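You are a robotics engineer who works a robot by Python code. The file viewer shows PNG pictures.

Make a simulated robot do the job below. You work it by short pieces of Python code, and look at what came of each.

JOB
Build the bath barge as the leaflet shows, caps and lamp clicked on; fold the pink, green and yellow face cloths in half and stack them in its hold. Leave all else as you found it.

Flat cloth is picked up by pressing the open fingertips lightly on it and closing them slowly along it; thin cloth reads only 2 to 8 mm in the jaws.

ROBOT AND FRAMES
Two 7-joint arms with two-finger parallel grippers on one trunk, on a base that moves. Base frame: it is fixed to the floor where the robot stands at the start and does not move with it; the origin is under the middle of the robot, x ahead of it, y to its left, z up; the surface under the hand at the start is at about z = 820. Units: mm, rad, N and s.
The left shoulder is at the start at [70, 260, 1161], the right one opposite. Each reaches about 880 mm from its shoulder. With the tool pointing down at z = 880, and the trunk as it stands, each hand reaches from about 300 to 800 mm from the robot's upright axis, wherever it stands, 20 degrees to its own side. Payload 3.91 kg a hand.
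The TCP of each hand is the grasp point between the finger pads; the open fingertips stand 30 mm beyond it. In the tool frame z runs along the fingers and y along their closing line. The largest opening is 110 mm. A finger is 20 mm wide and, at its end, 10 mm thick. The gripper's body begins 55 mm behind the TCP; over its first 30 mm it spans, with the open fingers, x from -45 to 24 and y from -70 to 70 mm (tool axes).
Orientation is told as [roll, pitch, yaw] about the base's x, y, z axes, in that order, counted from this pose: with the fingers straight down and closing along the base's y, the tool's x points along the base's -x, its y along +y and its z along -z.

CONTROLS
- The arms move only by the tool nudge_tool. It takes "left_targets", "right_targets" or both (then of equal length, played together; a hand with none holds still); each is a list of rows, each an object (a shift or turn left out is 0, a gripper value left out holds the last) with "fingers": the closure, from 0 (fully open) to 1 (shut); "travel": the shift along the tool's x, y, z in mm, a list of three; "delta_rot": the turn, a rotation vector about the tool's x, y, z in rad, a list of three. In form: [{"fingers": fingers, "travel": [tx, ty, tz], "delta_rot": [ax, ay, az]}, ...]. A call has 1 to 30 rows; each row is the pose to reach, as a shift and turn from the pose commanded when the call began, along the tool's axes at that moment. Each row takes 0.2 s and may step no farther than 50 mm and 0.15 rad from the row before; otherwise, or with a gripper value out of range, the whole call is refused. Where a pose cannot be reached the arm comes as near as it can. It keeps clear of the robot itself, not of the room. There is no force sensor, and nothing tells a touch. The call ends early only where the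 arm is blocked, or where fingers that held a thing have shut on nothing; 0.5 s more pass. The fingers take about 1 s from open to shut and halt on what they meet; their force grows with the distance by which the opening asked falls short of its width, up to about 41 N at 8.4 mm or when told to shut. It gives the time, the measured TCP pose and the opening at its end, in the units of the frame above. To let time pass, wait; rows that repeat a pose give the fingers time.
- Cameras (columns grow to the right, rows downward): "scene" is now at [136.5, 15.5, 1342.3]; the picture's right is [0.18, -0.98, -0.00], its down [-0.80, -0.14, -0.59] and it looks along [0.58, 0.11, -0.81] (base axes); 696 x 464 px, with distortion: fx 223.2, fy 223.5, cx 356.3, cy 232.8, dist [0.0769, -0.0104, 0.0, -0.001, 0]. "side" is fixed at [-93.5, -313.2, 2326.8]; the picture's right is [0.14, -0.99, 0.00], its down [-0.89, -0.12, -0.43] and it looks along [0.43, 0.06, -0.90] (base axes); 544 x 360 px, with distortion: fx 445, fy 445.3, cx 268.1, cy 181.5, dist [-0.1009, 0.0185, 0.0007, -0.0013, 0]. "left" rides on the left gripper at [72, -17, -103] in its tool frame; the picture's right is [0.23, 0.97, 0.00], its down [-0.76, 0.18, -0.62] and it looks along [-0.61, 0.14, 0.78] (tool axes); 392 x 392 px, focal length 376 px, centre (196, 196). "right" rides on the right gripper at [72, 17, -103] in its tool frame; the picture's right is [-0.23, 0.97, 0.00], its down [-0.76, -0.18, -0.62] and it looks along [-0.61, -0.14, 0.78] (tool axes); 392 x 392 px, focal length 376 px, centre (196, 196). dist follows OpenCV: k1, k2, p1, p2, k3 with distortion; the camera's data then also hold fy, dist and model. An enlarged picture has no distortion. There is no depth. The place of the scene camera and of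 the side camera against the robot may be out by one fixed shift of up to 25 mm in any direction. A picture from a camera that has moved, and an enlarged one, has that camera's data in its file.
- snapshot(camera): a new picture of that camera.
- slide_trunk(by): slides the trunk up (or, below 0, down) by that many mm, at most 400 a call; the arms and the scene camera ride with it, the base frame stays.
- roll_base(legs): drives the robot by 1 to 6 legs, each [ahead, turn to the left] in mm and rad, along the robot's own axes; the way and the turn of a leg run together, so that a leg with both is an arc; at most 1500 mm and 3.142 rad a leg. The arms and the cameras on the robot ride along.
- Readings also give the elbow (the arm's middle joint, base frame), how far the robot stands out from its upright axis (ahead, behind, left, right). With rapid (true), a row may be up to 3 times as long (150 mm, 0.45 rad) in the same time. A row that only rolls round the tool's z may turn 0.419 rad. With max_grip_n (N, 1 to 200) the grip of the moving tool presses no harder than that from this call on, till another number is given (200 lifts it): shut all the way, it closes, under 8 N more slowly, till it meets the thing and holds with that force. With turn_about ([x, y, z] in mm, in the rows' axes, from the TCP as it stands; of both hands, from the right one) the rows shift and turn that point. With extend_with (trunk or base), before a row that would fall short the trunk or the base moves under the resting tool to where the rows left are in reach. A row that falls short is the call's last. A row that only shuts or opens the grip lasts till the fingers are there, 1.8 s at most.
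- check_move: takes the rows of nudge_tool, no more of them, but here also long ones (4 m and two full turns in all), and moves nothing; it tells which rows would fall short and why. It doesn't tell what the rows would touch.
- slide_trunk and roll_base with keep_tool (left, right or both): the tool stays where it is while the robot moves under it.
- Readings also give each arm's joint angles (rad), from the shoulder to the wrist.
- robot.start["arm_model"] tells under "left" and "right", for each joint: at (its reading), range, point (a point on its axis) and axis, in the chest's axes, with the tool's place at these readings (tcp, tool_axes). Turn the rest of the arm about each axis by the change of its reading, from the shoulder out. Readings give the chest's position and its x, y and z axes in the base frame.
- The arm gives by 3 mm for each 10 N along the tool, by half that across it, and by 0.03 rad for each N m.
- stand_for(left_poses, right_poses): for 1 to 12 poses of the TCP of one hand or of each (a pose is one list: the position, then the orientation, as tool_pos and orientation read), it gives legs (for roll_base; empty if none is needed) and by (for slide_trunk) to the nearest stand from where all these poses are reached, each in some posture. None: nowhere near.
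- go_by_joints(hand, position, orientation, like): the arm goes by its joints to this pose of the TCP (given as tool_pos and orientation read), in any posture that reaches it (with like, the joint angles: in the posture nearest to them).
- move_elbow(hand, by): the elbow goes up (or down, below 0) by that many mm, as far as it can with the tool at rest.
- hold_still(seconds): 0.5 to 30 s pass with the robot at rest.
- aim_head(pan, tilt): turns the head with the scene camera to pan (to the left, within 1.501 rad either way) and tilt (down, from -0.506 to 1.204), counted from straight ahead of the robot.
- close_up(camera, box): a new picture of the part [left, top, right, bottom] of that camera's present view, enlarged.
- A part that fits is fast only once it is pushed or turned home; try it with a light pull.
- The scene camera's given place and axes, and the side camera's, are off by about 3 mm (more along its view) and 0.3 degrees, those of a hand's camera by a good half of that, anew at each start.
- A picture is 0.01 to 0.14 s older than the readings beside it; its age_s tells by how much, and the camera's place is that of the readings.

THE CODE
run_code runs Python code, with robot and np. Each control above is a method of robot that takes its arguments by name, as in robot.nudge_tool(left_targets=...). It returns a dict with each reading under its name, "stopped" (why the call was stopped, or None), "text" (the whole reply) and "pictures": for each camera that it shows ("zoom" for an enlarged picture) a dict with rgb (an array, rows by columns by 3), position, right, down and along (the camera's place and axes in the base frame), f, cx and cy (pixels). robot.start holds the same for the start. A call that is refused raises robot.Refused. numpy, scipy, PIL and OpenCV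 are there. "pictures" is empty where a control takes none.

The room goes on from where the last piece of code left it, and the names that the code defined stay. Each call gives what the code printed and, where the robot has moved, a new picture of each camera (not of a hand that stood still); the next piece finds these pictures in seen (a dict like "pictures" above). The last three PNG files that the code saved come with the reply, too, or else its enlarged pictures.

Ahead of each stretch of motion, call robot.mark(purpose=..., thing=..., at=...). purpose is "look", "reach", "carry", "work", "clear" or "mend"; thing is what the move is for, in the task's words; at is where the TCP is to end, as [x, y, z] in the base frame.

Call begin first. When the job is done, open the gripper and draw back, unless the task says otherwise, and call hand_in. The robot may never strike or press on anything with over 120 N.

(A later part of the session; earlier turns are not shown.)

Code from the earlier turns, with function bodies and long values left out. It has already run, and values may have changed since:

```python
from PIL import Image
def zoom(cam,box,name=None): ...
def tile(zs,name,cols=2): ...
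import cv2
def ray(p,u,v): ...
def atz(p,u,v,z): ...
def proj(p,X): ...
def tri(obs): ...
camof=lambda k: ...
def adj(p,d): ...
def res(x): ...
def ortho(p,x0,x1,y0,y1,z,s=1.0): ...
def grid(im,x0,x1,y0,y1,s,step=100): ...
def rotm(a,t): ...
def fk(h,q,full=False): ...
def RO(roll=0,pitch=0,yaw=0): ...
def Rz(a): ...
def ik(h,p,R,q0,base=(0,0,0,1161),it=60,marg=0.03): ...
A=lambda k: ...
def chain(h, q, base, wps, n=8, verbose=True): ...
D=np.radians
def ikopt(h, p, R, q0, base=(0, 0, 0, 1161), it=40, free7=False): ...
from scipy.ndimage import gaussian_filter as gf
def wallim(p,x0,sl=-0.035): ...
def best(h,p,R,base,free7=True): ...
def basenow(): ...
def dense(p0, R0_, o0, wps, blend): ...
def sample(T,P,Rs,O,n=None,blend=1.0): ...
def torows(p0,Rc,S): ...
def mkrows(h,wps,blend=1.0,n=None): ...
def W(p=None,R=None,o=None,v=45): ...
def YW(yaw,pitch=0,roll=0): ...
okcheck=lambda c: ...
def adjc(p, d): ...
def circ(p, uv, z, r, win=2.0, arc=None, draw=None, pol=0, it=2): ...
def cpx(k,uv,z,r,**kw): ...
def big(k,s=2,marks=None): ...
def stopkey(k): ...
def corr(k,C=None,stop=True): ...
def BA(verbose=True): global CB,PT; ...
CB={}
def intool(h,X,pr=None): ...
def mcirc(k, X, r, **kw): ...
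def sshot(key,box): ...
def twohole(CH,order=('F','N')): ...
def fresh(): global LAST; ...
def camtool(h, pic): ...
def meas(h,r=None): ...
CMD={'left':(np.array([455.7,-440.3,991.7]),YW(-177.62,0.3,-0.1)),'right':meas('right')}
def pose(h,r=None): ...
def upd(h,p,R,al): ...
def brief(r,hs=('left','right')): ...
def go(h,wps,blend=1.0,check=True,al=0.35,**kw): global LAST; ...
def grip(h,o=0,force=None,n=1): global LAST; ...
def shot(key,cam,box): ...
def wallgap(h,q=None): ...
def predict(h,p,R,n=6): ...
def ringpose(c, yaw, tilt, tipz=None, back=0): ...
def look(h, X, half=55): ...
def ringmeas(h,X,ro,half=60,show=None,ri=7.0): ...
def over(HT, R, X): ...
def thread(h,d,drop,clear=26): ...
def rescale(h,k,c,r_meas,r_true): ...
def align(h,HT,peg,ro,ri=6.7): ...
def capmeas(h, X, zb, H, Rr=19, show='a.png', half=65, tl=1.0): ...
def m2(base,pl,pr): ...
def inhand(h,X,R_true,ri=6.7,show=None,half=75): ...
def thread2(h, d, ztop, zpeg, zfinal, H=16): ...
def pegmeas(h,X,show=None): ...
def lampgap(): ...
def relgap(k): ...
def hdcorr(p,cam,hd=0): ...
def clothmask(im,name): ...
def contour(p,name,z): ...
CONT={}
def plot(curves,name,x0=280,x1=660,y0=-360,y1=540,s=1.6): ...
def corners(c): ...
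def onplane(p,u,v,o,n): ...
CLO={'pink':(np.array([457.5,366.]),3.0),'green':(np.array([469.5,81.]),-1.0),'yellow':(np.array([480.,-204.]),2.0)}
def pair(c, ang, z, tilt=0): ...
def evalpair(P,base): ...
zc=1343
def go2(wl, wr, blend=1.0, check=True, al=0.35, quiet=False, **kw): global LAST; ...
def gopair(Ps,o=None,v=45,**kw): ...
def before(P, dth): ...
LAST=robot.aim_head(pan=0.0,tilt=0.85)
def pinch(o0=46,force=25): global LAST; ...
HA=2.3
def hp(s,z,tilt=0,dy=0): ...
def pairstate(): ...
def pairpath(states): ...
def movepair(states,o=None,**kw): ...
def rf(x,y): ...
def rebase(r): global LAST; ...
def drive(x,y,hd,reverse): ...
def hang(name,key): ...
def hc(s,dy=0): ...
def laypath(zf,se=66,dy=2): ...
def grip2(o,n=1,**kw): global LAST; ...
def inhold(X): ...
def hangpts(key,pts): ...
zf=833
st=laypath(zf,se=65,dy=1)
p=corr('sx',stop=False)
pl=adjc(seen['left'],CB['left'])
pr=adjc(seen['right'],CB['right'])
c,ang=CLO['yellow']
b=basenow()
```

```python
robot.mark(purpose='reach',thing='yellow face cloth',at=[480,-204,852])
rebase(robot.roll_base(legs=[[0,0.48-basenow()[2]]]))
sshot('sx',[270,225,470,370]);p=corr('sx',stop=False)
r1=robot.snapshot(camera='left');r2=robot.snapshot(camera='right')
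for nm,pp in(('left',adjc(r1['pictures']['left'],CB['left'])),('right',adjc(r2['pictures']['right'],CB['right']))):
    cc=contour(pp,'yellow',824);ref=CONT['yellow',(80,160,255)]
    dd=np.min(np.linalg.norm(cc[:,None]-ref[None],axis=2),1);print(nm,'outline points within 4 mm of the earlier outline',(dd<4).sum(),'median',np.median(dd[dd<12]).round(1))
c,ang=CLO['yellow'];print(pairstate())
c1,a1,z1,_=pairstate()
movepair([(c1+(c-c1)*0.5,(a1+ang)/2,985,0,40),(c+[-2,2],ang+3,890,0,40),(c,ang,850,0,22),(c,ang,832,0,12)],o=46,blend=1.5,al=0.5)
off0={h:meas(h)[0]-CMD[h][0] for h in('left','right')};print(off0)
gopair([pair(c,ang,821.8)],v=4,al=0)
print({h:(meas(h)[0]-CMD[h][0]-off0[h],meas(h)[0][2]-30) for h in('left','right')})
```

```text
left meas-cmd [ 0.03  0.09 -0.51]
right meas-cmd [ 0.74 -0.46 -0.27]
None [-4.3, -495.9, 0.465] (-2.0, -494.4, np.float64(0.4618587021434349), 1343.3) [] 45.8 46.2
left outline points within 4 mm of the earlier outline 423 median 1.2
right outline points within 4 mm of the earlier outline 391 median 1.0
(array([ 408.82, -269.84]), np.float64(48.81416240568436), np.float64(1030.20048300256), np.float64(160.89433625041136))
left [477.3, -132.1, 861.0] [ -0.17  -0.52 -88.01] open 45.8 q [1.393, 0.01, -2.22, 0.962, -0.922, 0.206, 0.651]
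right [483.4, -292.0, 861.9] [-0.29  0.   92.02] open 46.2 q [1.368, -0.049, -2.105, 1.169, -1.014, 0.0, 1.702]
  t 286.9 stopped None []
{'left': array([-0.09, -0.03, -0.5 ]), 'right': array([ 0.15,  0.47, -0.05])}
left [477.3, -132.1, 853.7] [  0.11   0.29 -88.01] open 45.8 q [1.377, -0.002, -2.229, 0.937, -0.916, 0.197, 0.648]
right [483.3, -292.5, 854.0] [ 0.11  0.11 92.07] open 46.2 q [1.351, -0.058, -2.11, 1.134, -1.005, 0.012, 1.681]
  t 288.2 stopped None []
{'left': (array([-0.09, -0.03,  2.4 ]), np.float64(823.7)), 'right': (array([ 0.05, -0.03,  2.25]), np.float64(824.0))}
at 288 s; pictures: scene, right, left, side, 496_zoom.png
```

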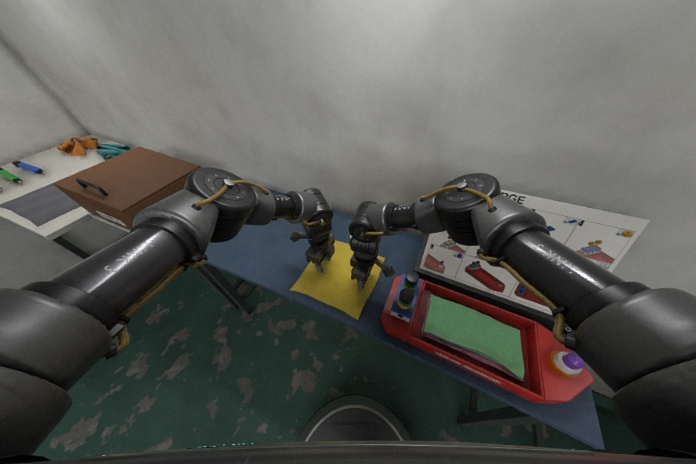

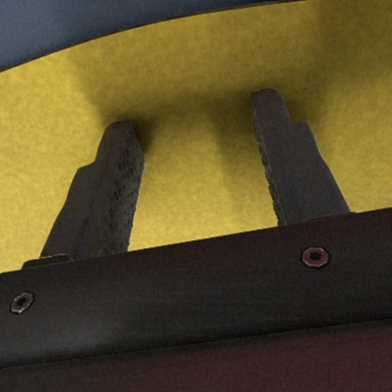

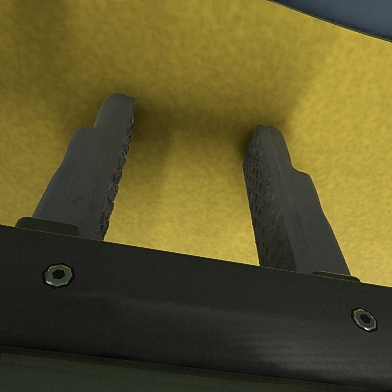

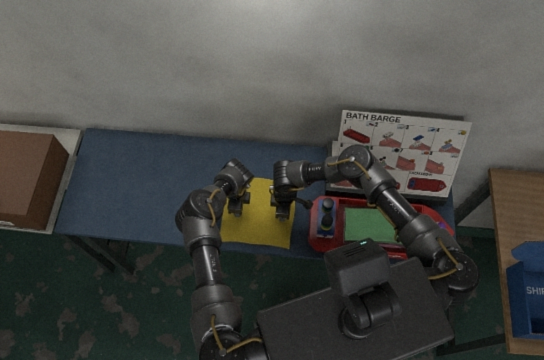

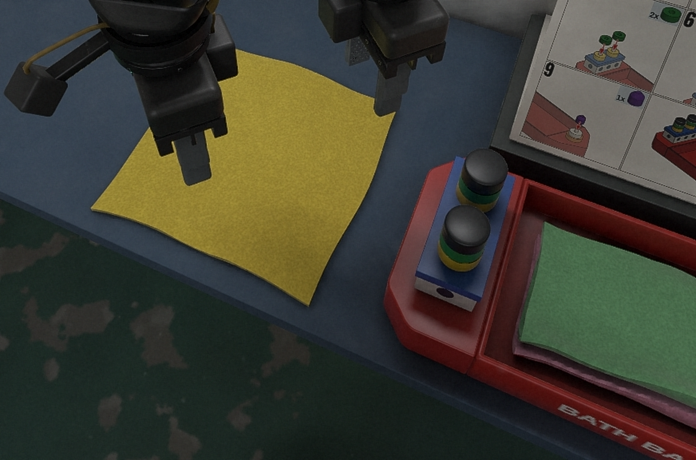

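```python
robot.mark(purpose='work',thing='yellow face cloth (pinch and lift by the middle to fold it)',at=[480,-204,1005])
pinch(46)
assert 2<LAST['left_opening']<10 and 2<LAST['right_opening']<10
shot('lx','left',[70,0,320,250]);shot('rx','right',[70,0,320,250]);tile([big('lx',1),big('rx',1)],'b.png')
movepair([(c,ang,840,0,8),(c,ang,965,0,20),(rf(500,15),np.degrees(basenow()[2])+5,1100,0,35)],blend=1.5)
assert 2<LAST['left_opening']<10 and 2<LAST['right_opening']<10
robot.mark(purpose='carry',thing='yellow face cloth',at=[420,-636,890])
rebase(robot.roll_base(legs=[[0,-0.31-basenow()[2]]]))
sshot('sx',[255,210,435,345]);p=corr('sx',stop=False)
Image.fromarray(big('sx',2,proj(p,np.array([[367,-488,870],[379,-787,870],[559,-780,870],[547,-481,870],[485.9,-438.1,963.5],[425.9,-440.6,963.5]])))).save('a.png')
```

```text
left [476.7, -132.5, 853.6] [  0.     0.17 -88.01] open 4.6 q [1.375, -0.002, -2.229, 0.934, -0.918, 0.199, 0.644]
right [482.5, -292.6, 853.9] [ 0.11 -0.4  92.19] open 4.4 q [1.349, -0.049, -2.107, 1.147, -0.998, 0.003, 1.679]
  t 293.3 stopped None []
left [398.7, -196.3, 1129.4] [  0.11  -0.29 -58.67] open 4.4 q [1.93, 0.202, -1.934, 1.824, -1.203, 0.267, 1.693]
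right [484.1, -334.2, 1130.1] [ -0.11  -0.4  121.18] open 4.2 q [1.936, 0.159, -1.958, 1.738, -1.182, 0.3, 1.485]
  t 296.8 stopped None []
left meas-cmd [-0.03  0.22 -0.99]
right meas-cmd [ 0.1  -0.16 -0.53]
None [-6.1, -489.8, -0.298] (-2.9, -494.3, np.float64(-0.2979989720657416), 1343.5) [] 4.4 4.2
at 300 s; pictures: scene, right, left, side, b.png, a.png
```

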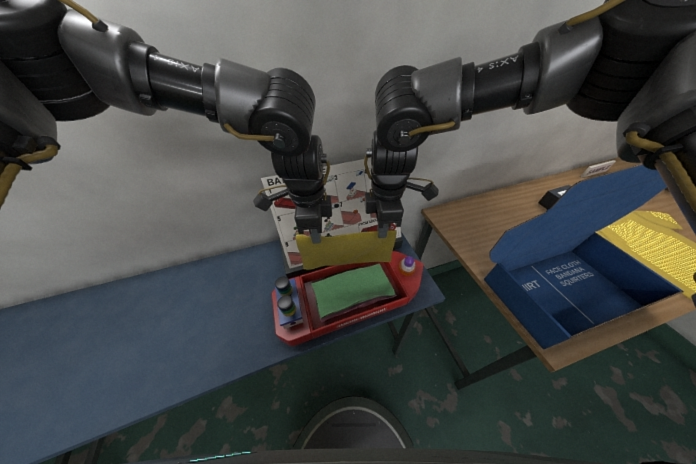

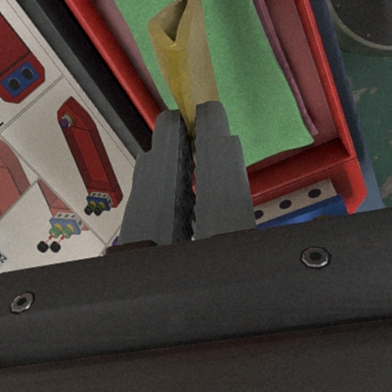

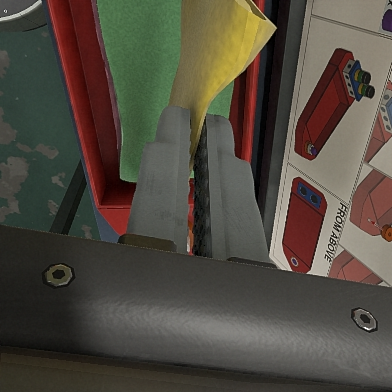

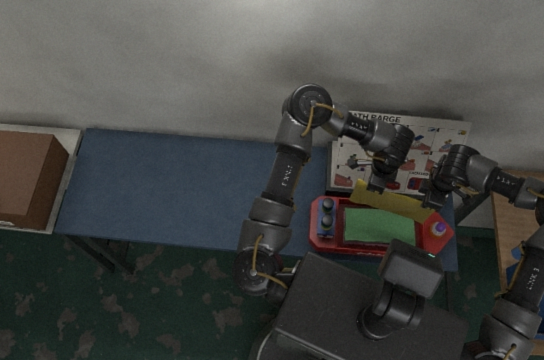

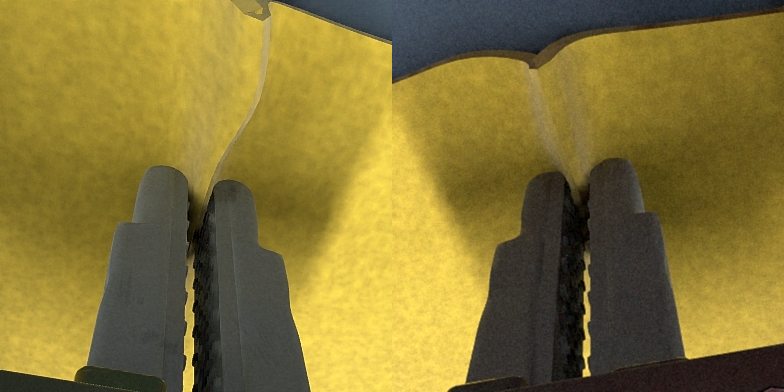

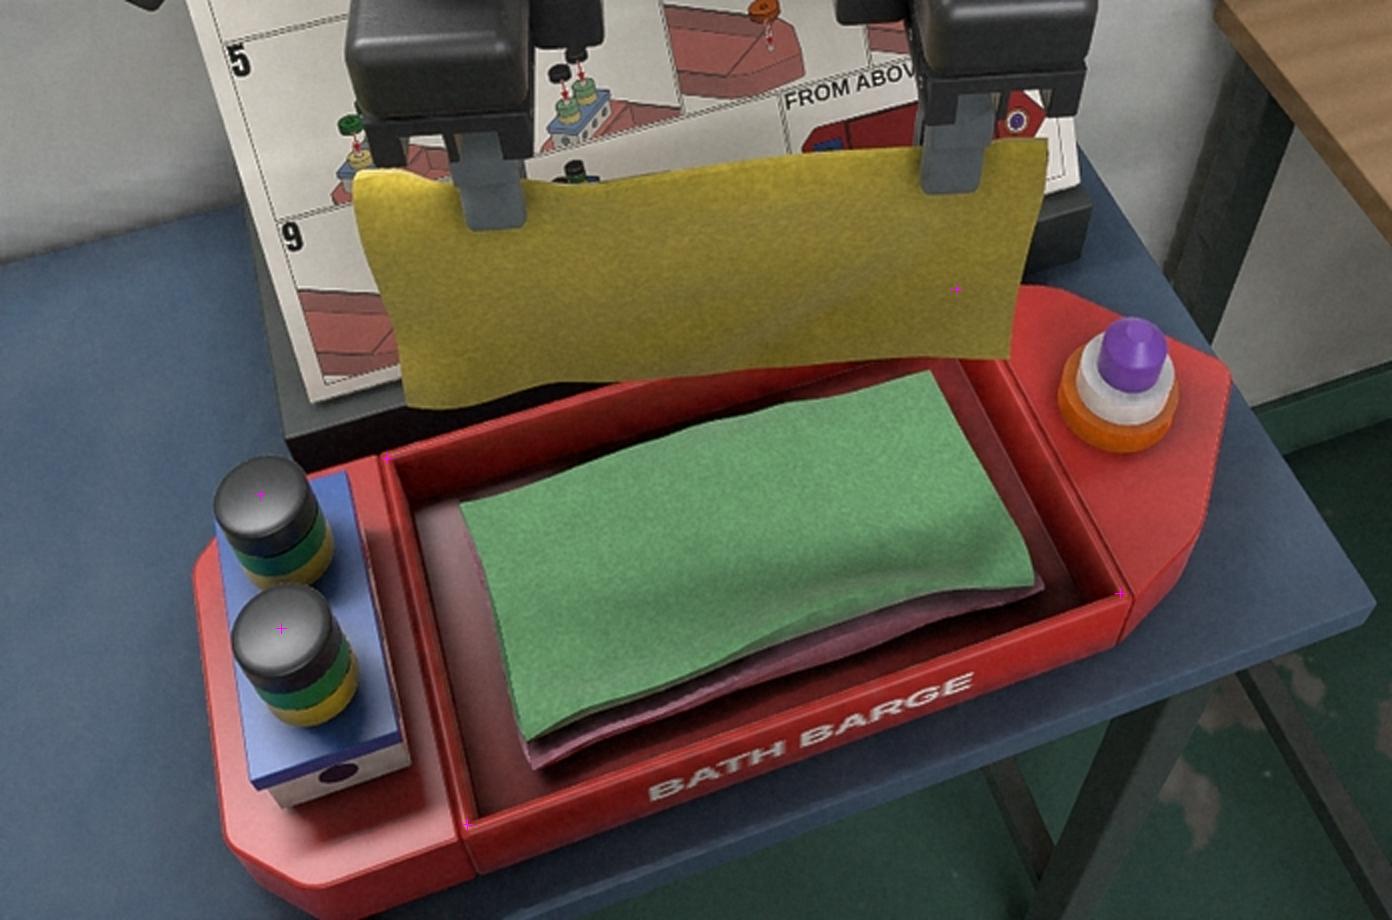

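```python
hangpts('sx',[(355,175),(407,407),(560,383),(720,376),(900,360),(1010,358),(1047,140),(720,165)])
zf=842
st=laypath(zf,se=64,dy=1);st[-1]=(hc(64-106,1),HA,zf+18,15,9)
movepair(st,blend=1.5)
print({h:meas(h)[0]-CMD[h][0] for h in CMD})
shot('lx','left',[90,0,330,240]);shot('rx','right',[60,0,300,240]);tile([big('lx',2),big('rx',2)],'a.png')
```

```text
(118, 23) (126, -123) (62, -114) (-4, -119) (-79, -117) (-126, -122) (-123, 16) (-7, 15) 
left [410.9, -564.0, 888.1] [ 15.01   0.17 -87.72] open 4.2 q [1.433, -0.075, -2.192, 1.796, -1.166, -0.473, 2.236]
right [416.8, -725.5, 888.4] [-15.01   0.    92.07] open 4.2 q [1.456, 0.206, -2.192, 1.803, -0.859, -0.494, 1.182]
  t 304.6 stopped None []
{'left': array([ 0.17,  0.69, -0.57]), 'right': array([-0.2 ,  0.28, -0.38])}
at 305 s; pictures: scene, right, left, side, a.png
```

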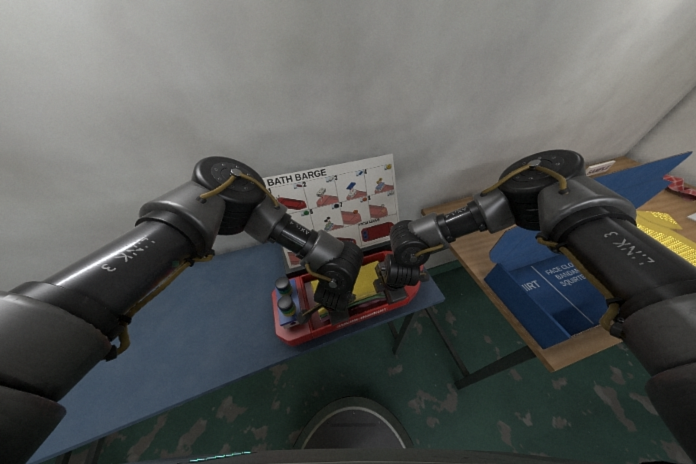

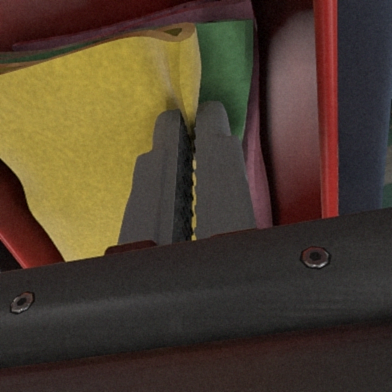

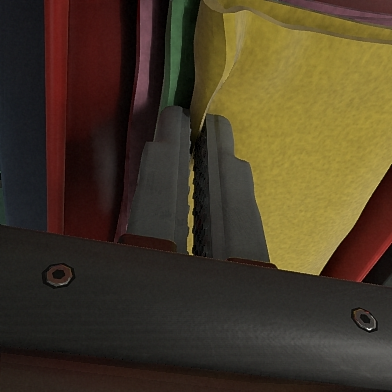

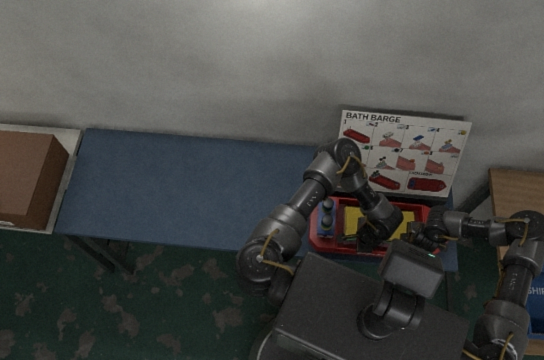

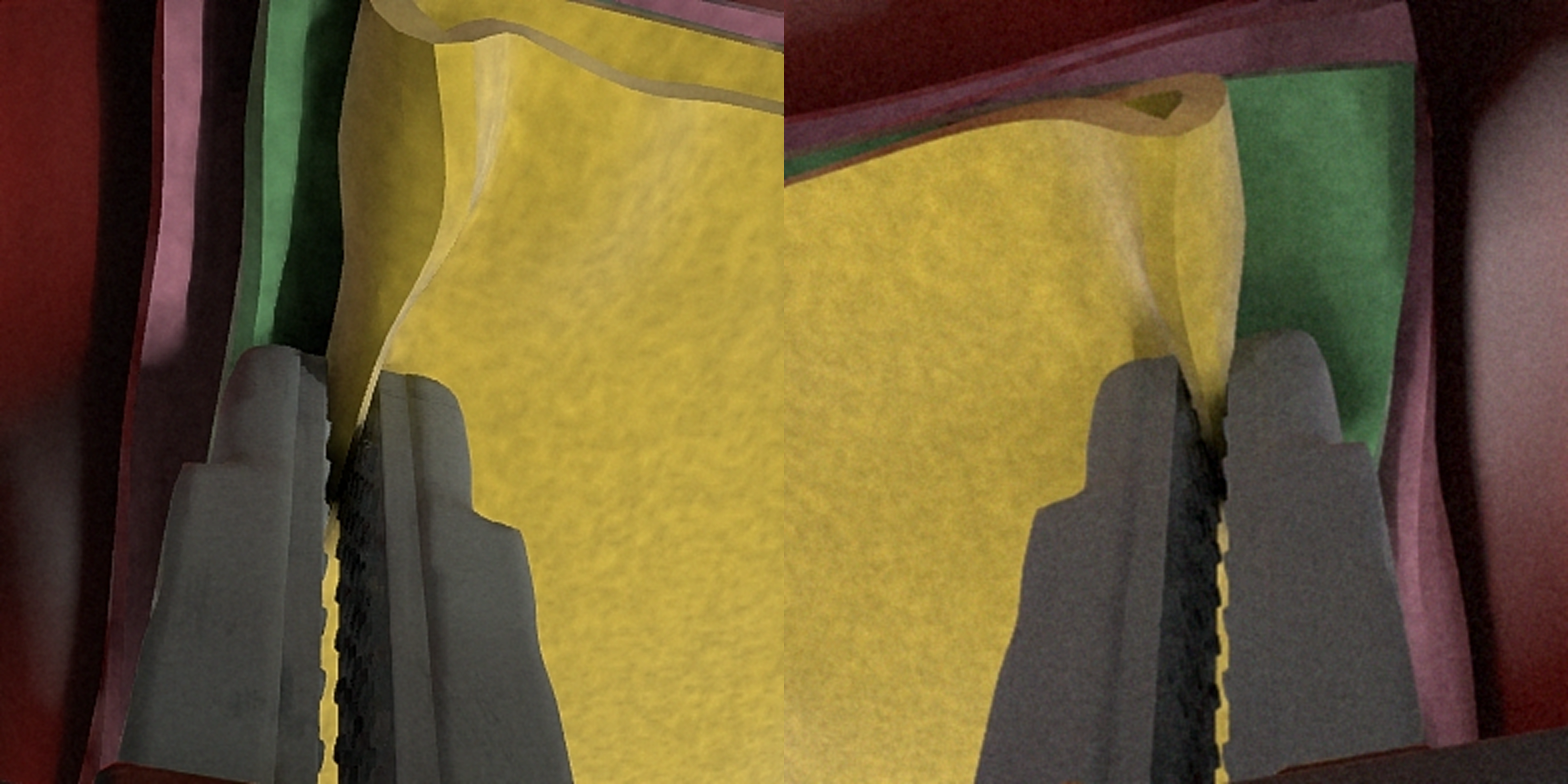

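```python
robot.mark(purpose='clear',thing='yellow face cloth',at=[440,-636,1080])
grip2(26)
movepair([(hc(-56,1),HA,zf+19.5,13,4),(hc(-61,1),HA,zf+44,10,9),(hc(-60,1),HA,zf+100,5,30),(hc(-20,1),HA,1050,0,35)],o=[19,25,45,110],blend=1.0)
sshot('sx',[260,235,440,350]);Image.fromarray(big('sx',2)).save('a.png')
```

```text
left [411.4, -564.2, 887.7] [ 15.01   0.17 -87.72] open 26.2 q [1.433, -0.075, -2.192, 1.792, -1.166, -0.471, 2.232]
right [417.0, -725.9, 888.2] [-15.01   0.    92.07] open 26.2 q [1.456, 0.206, -2.192, 1.801, -0.859, -0.492, 1.182]
  t 305.4 stopped None []
left [440.4, -563.1, 1078.7] [  0.     0.11 -87.72] open 110.0 q [1.812, 0.145, -1.901, 1.941, -1.213, 0.119, 2.115]
right [447.1, -723.8, 1079.9] [ 0.    0.   92.42] open 110.0 q [1.848, 0.182, -1.997, 1.78, -1.15, 0.192, 1.239]
  t 308.5 stopped None []
at 309 s; pictures: scene, right, left, side, a.png
```

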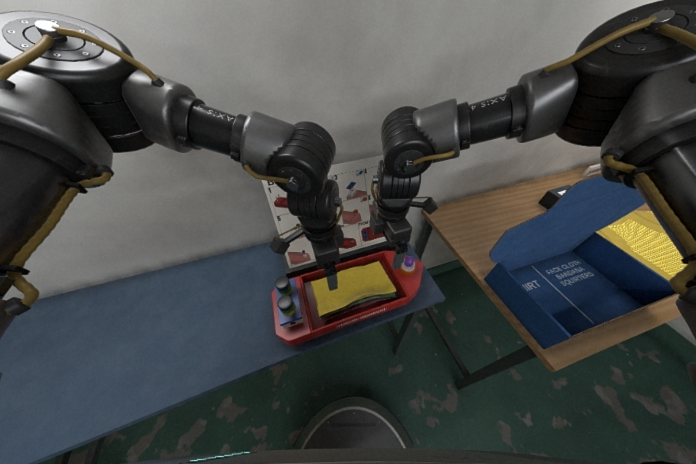

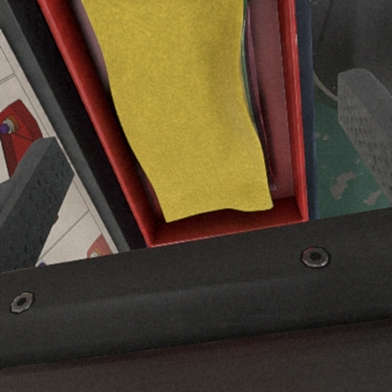

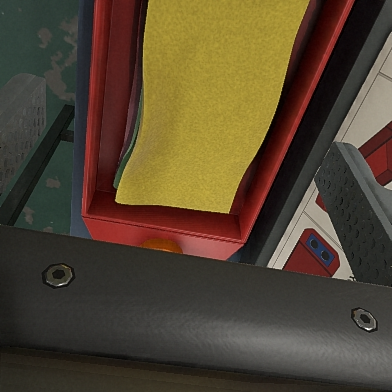

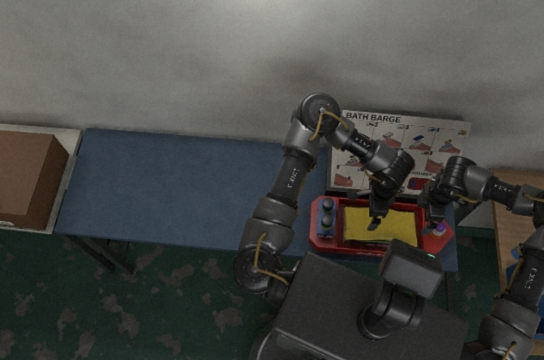

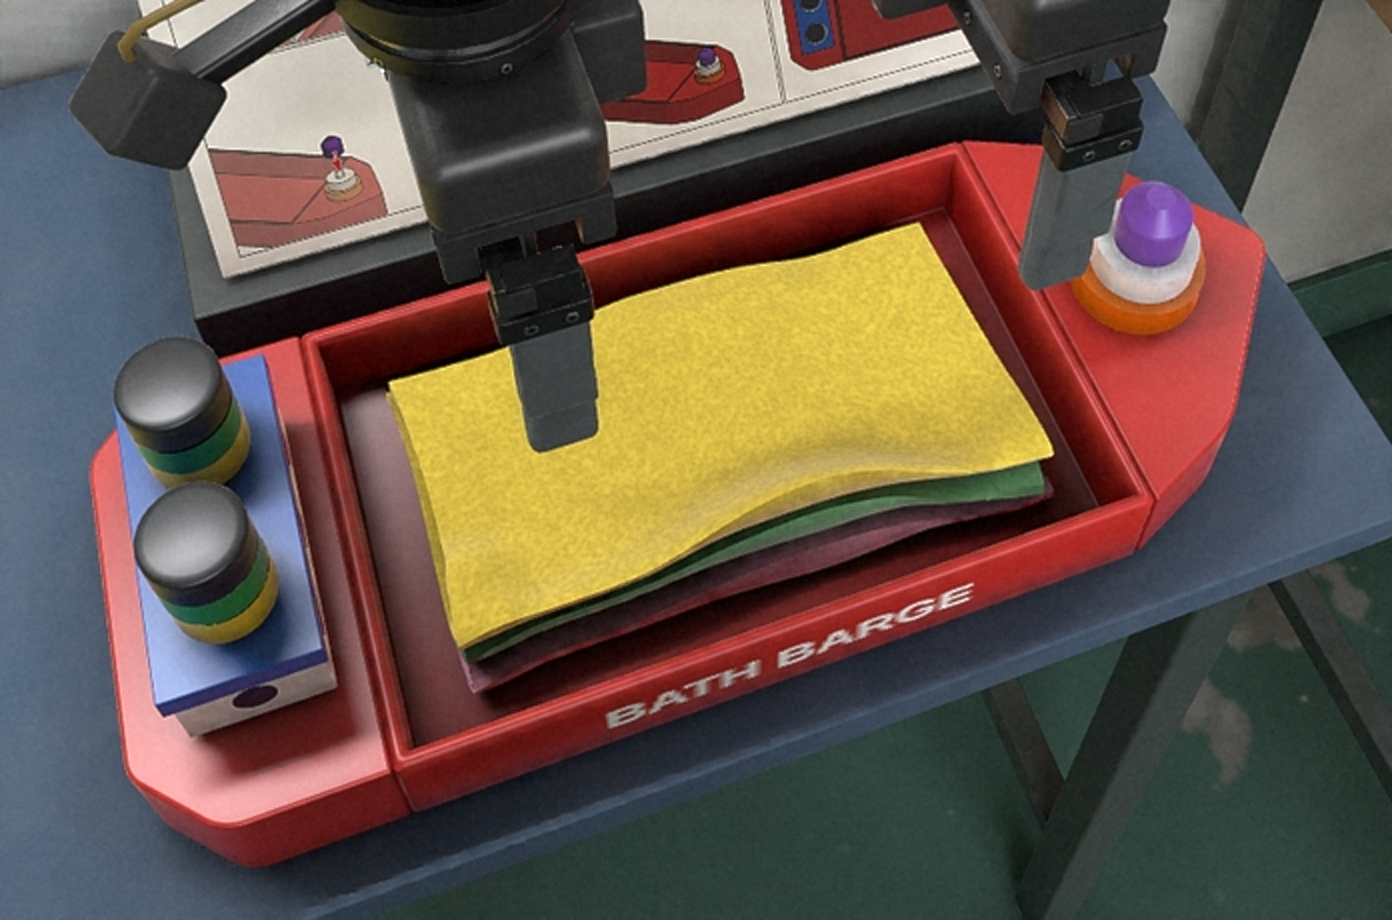

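```python
shot('lx','left',[95,0,325,230]);shot('rx','right',[70,0,300,230]);sshot('sy',[305,258,405,325])
pl,pr,ps=corr('lx',stop=False),corr('rx',stop=False),corr('sy',stop=False)
def patch(p,s,dy,z,r=13):
    g=np.arange(-r,r+.1,0.5);A_,B_=np.meshgrid(g,g,indexing='ij');X=np.stack([A_+hc(s,dy)[0],B_+hc(s,dy)[1],np.full_like(A_,z)],-1)
    uv=proj(p,X.reshape(-1,3)).reshape(len(g),len(g),2).astype(np.float32)
    if uv.min()<0 or uv[...,0].max()>p['rgb'].shape[1]-1 or uv[...,1].max()>p['rgb'].shape[0]-1: return None
    im=cv2.remap(p['rgb'][...,:2].astype(np.float32).mean(2),uv[...,0],uv[...,1],cv2.INTER_LINEAR);return gf(im,1.5)-gf(im,6)
for s in(50,20,-10,-32):
    row=[]
    for dy in(100,60,20,-20,-60,-100):
        best_=(0,0)
        for z in np.arange(838,890,1.):
            ph_=pl if dy<0 else pr;a,b=patch(ph_,s,dy,z),patch(ps,s,dy,z)
            if a is None or b is None: continue
            cc=np.corrcoef(a.ravel(),b.ravel())[0,1]
            if cc>best_[0]: best_=(cc,z)
        row.append('%4.0f(%.2f)'%(best_[1],best_[0]))
    print(s,' '.join(row))
sshot('sa',[268,272,312,332]);sshot('sb',[390,245,430,285]);tile([big('sa',1),big('sb',1),big('sy',1),big('lx',1)],'a.png')
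```

```text
50  859(0.74)  866(0.31)  858(0.77)  858(0.92)  858(0.89)  859(0.90)
20  859(0.58)  881(0.15)  856(0.84)  856(0.90)  857(0.89)  858(0.81)
-10  858(0.45)  856(0.82)  856(0.83)  855(0.81)  855(0.88)  857(0.77)
-32  861(0.34)  859(0.49)  858(0.23)  875(0.26)  857(0.35)  858(0.67)
at 309 s; pictures: a.png
```

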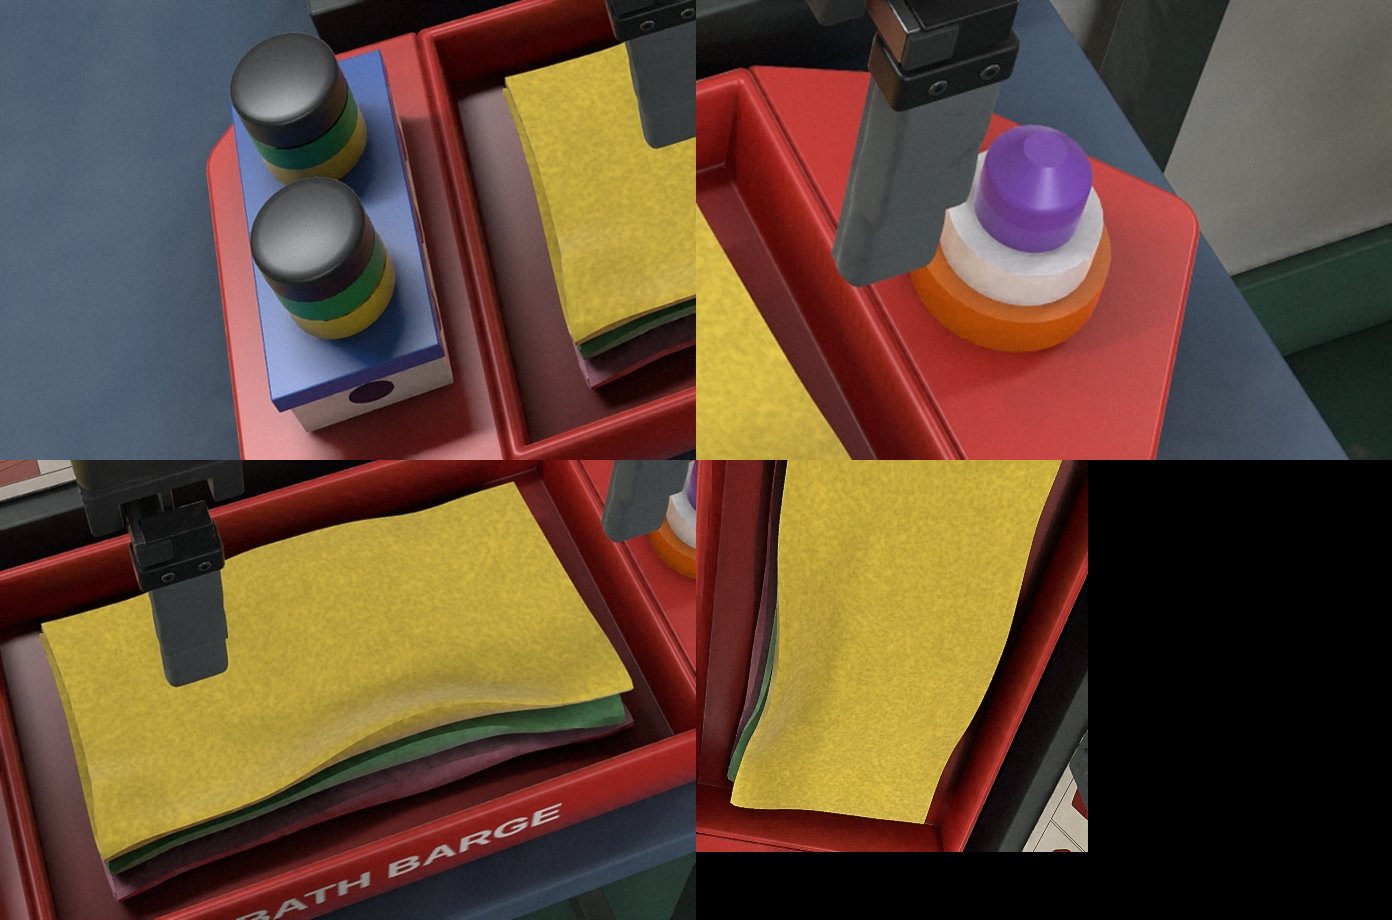

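```python
for z in(860,875): print(z,[inhold(atz(pl,u,v,z)).round() for u,v in((85,60),(81,120),(80,180),(72,230),(55,280),(35,340),(228,363),(250,290),(300,200),(330,90))])
for uv in((330,272),(400,253),(450,242),(400,238),(450,226)):
    o,d_=ray(ps,*uv);n=Rz(D(HA))@[1,0,0];X=onplane(ps,*uv,np.r_[hc(-46),0],n);print(uv,inhold(X).round(),X[2].round())
print('corners',[inhold(atz(ps,u,v,858)).round() for u,v in((41,164),(514,22),(633,227),(108,392))])
Image.fromarray(big('sy',2)).save('a.png')
```

```text
860 [array([-55.,  50.]), array([-52.,  21.]), array([-48., -11.]), array([-48., -42.]), array([-54., -78.]), array([ -61., -127.]), array([  65., -118.]), array([ 62., -58.]), array([70.,  5.]), array([64., 64.])]
875 [array([-54.,  55.]), array([-52.,  27.]), array([-48.,  -4.]), array([-48., -33.]), array([-53., -67.]), array([ -60., -114.]), array([  60., -105.]), array([ 57., -49.]), array([65., 11.]), array([59., 68.])]
(330, 272) [-46.  17.] 889.0
(400, 253) [-46. -16.] 885.0
(450, 242) [-46. -40.] 879.0
(400, 238) [-46. -15.] 899.0
(450, 226) [-46. -39.] 895.0
corners [array([ 66., 124.]), array([  64., -120.]), array([ -58., -127.]), array([-52., 120.])]
at 309 s; pictures: a.png
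```

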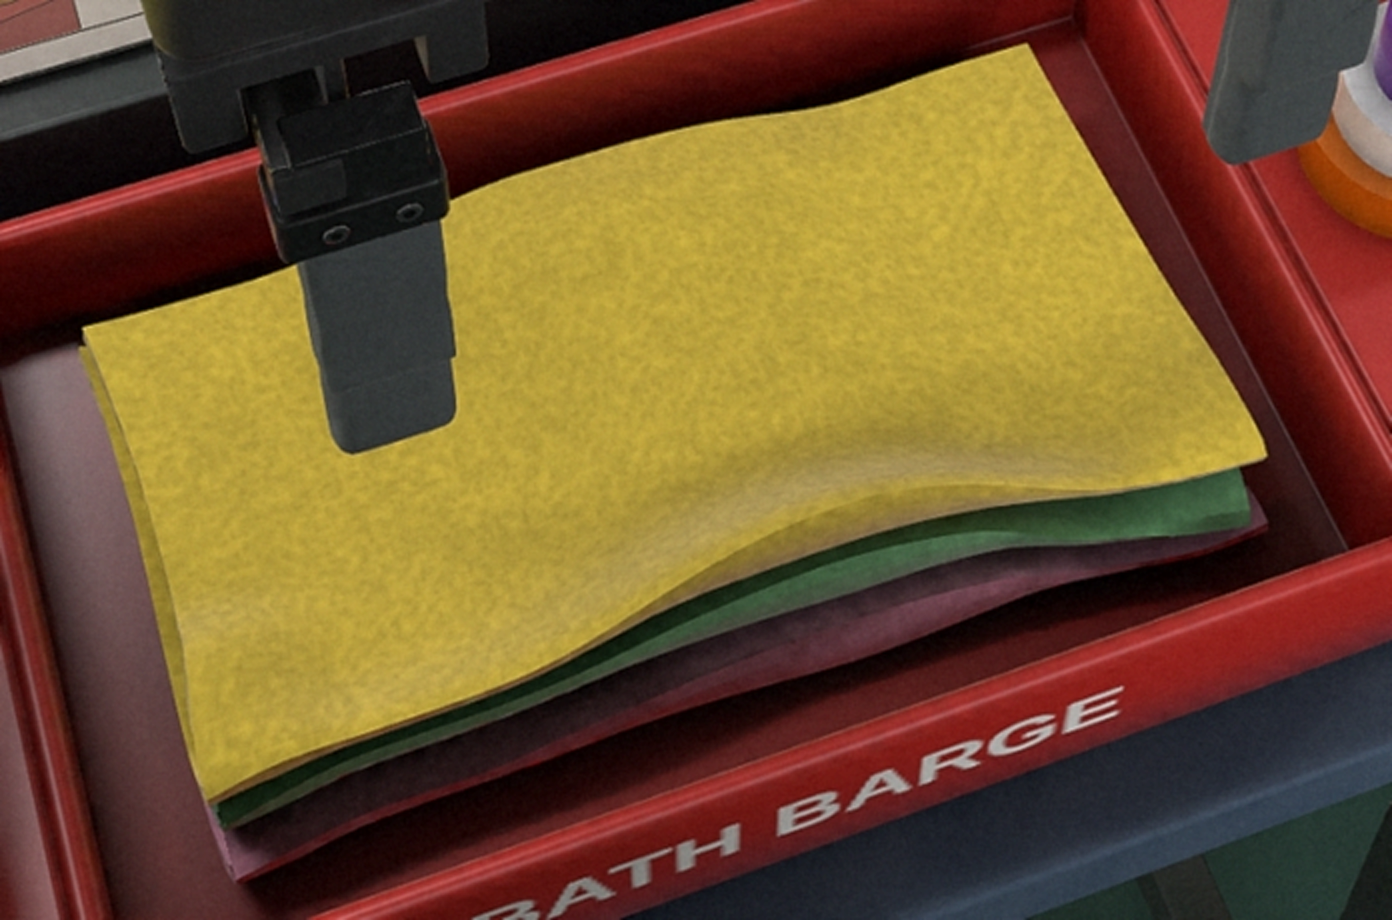

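```python
Rr=CMD['right'][1];pl0,Rl=CMD['left'];u=Rz(D(HA))@[0,1,0]
def tip(s,dy,z): return np.r_[hc(s,dy),z+30]
Lp=pl0+u*80+[0,0,10]
wr=[W(tip(-26,-18,935),Rr,0,35),W(tip(-31,-18,900),None,0,14),W(tip(-39,-18,878),None,0,8),W(tip(-50,-18,865),None,0,6),W(tip(-56,-18,861),None,0,4),W(tip(-57,-18,890),None,0,12),W(tip(-40,-40,1000),None,60,35),W(tip(-20,-88,1060),None,110,35)]
wl=[W(Lp,Rl)]+[W(Lp) for _ in wr[1:]]
robot.mark(purpose='work',thing='stack of face cloths (smooth the folds flat)',at=list(tip(-56,-18,861)))
go2(wl[:5],wr[:5],blend=1.0,al=0)
print(meas('right')[0]-CMD['right'][0])
sshot('sy',[305,258,405,325]);shot('rx','right',[70,0,320,250]);tile([big('sy',1),big('rx',1)],'b.png')
robot.mark(purpose='clear',thing='stack of face cloths',at=list(tip(-20,-88,1060)))
go('right',wr[5:],blend=1.0)
sshot('sy',[305,258,405,325]);Image.fromarray(big('sy',2)).save('a.png')
```

```text
left [437.7, -483.0, 1088.9] [  0.     0.11 -87.72] open 110.0 q [1.841, 0.349, -1.902, 2.173, -1.234, 0.079, 2.133]
right [407.9, -656.4, 890.5] [ 0.17  0.   92.42] open 14.1 q [1.47, -0.014, -2.155, 1.609, -0.993, -0.119, 1.278]
  t 312.0 stopped None []
[-0.17 -0.17 -0.5 ]
right [447.1, -724.1, 1089.9] [ 0.   -0.17 92.3 ] open 110.0 q [1.868, 0.185, -1.997, 1.787, -1.148, 0.208, 1.244]
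  t 314.8 stopped None []
at 315 s; pictures: scene, right, left, side, b.png, a.png
```

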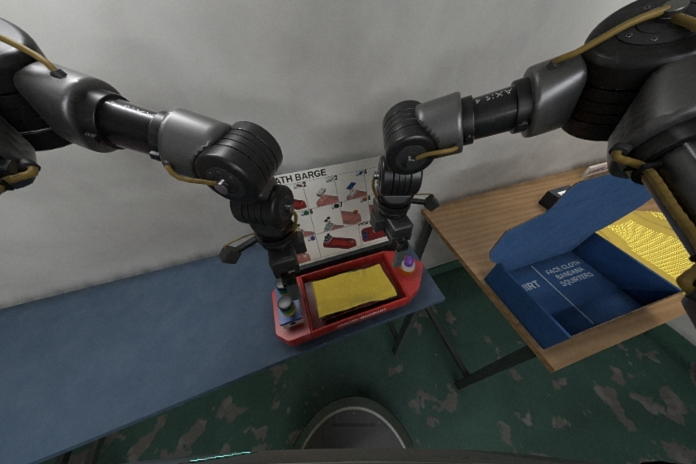

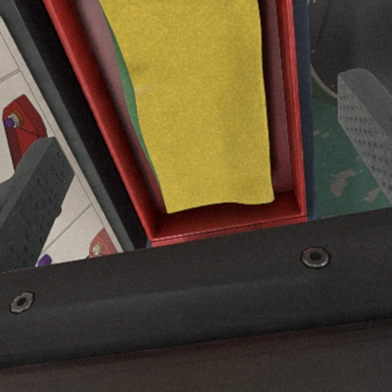

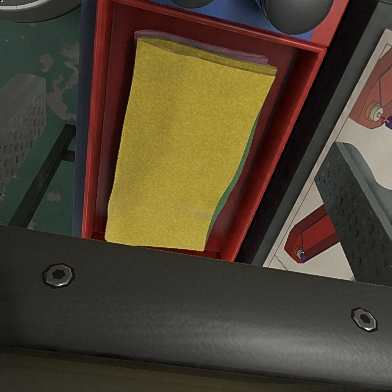

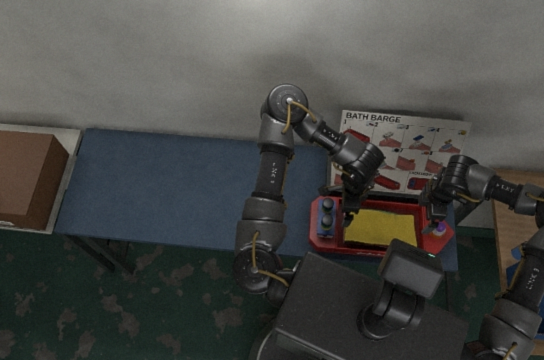

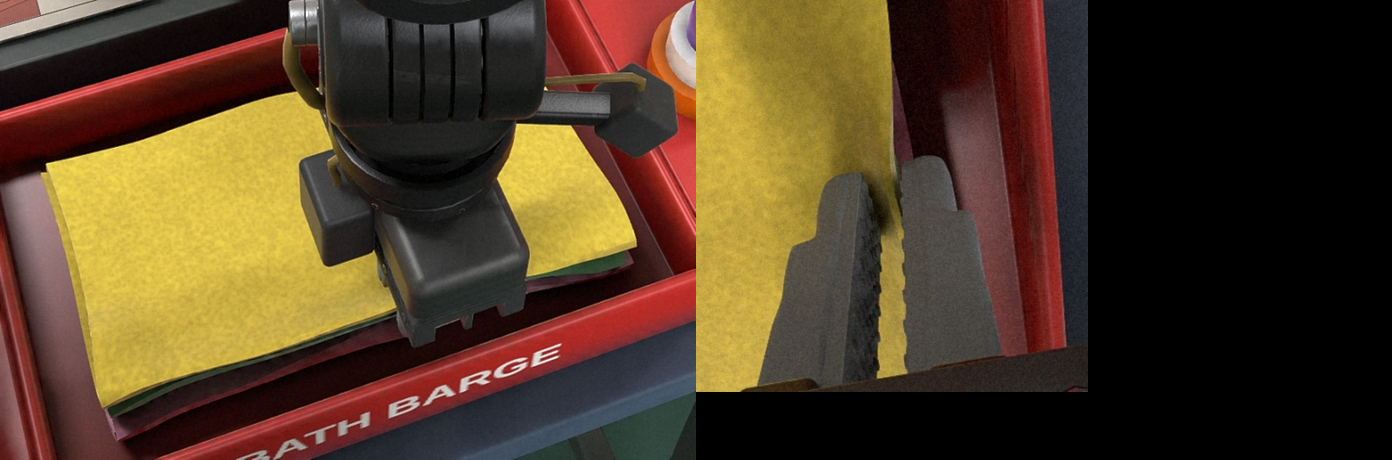

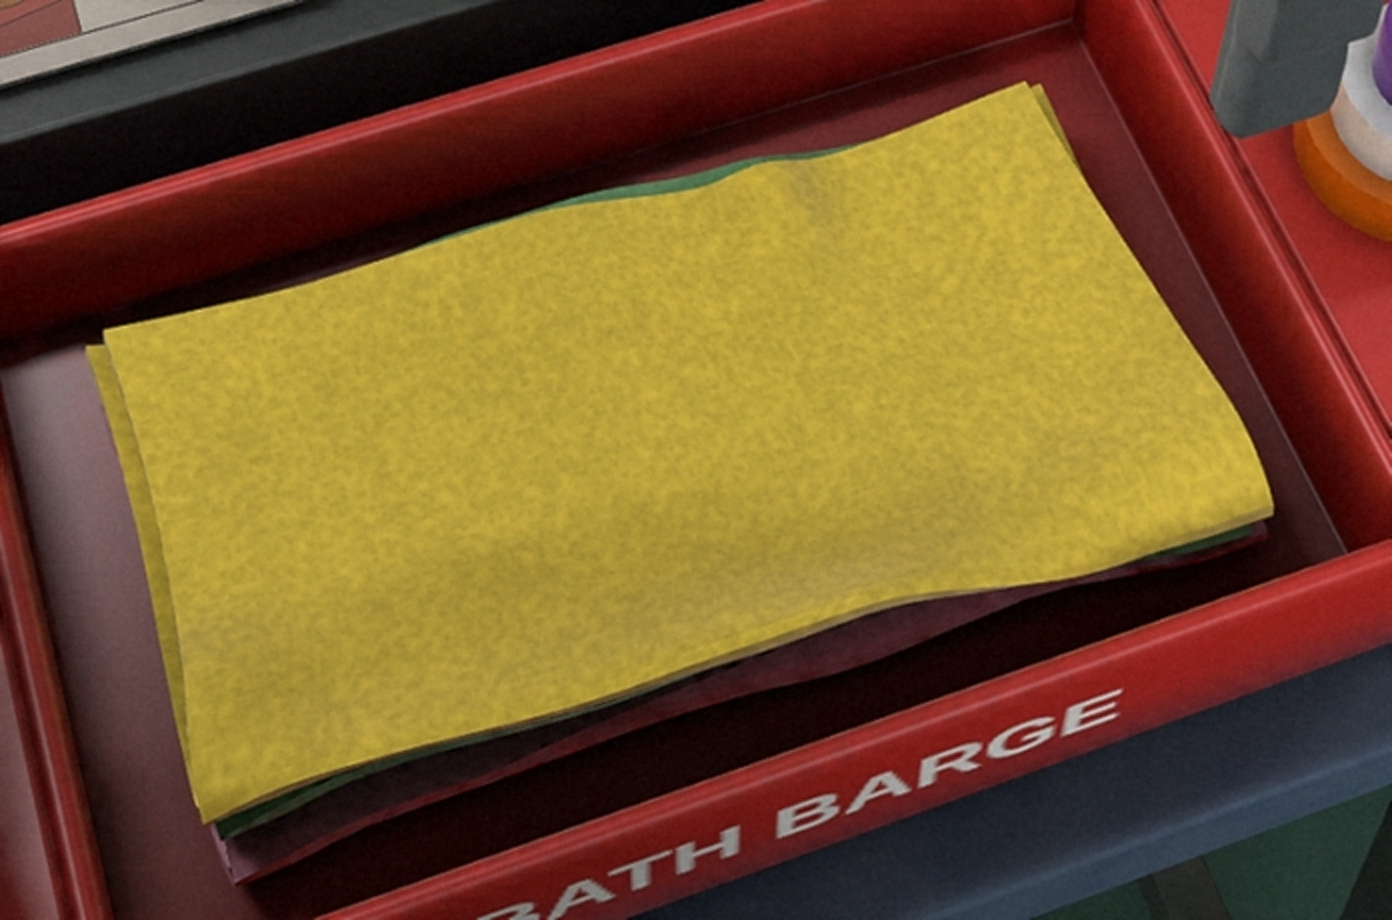

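```python
ps=corr('sy',stop=False);shot('lx','left',[85,15,320,250]);pl=corr('lx',stop=False);pr=adjc(seen['right'],CB['right'])
print('yellow corners in the hold (walls at +-90, +-150):',[inhold(atz(ps,u/2,v/2,858)).round() for u,v in((104,330),(1026,83),(1273,514),(205,822))])
cc=contour(pl,'yellow',860);hh=np.array([inhold(x) for x in cc]);print('extent',hh.min(0).round(),hh.max(0).round())
sf=hh[abs(hh[:,1]+20)<15][:,0].min();print('fold at',round(sf),'height',[onplane(ps,u/2,v/2,np.r_[hc(sf),0],Rz(D(HA))@[1,0,0])[2].round() for u,v in((750,635),(850,603),(920,588))])
a=robot.start['pictures']['side']['rgb'];b_=seen['side']['rgb']
tile([cv2.resize(a,None,fx=1.4,fy=1.4),cv2.resize(b_,None,fx=1.4,fy=1.4)],'b.png');Image.fromarray(big('lx',2)).save('a.png')
```

```text
yellow corners in the hold (walls at +-90, +-150): [array([ 64., 120.]), array([  55., -116.]), array([ -72., -123.]), array([-58., 125.])]
extent [ -69. -125.] [ 63. 127.]
fold at -66 height [np.float64(876.0), np.float64(875.0), np.float64(870.0)]
at 315 s; pictures: b.png, a.png
```

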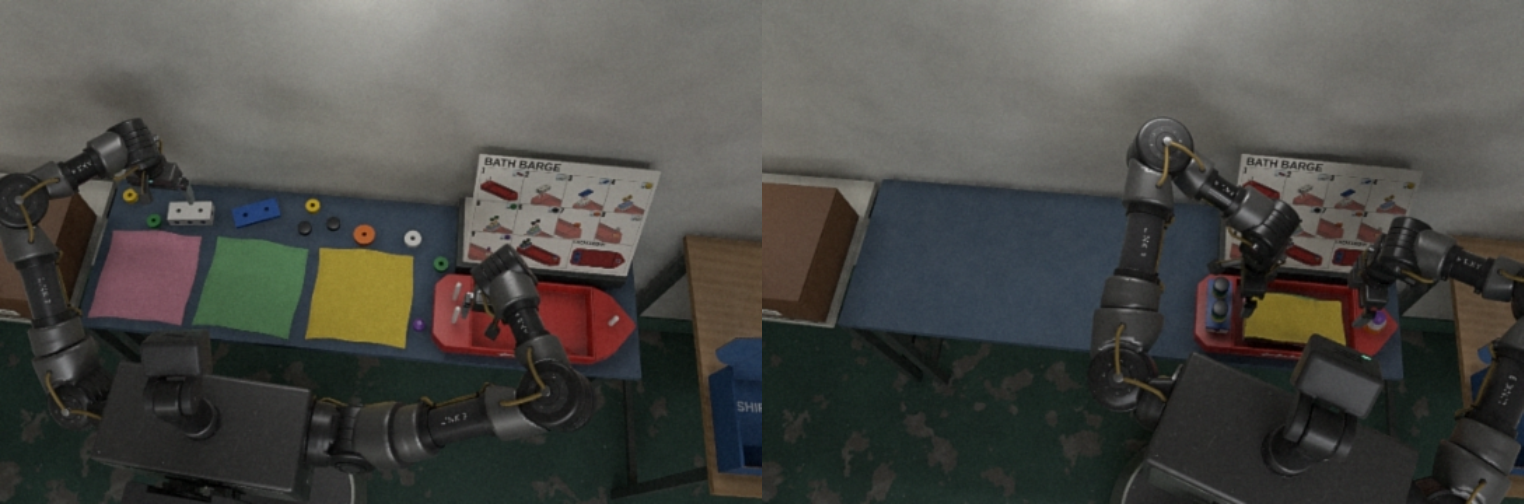

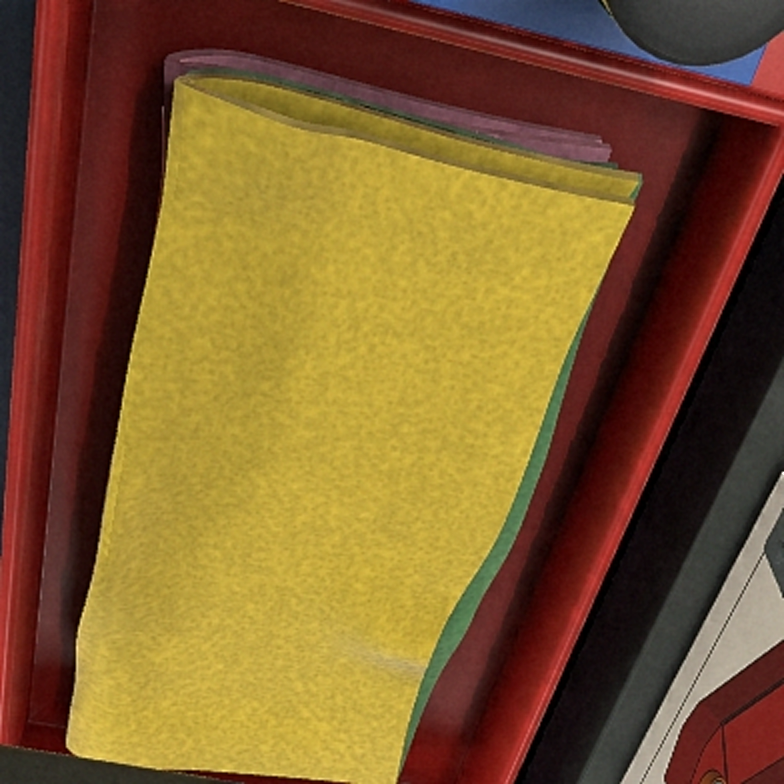

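Request:
hand_in()

```text
Handed in.
```

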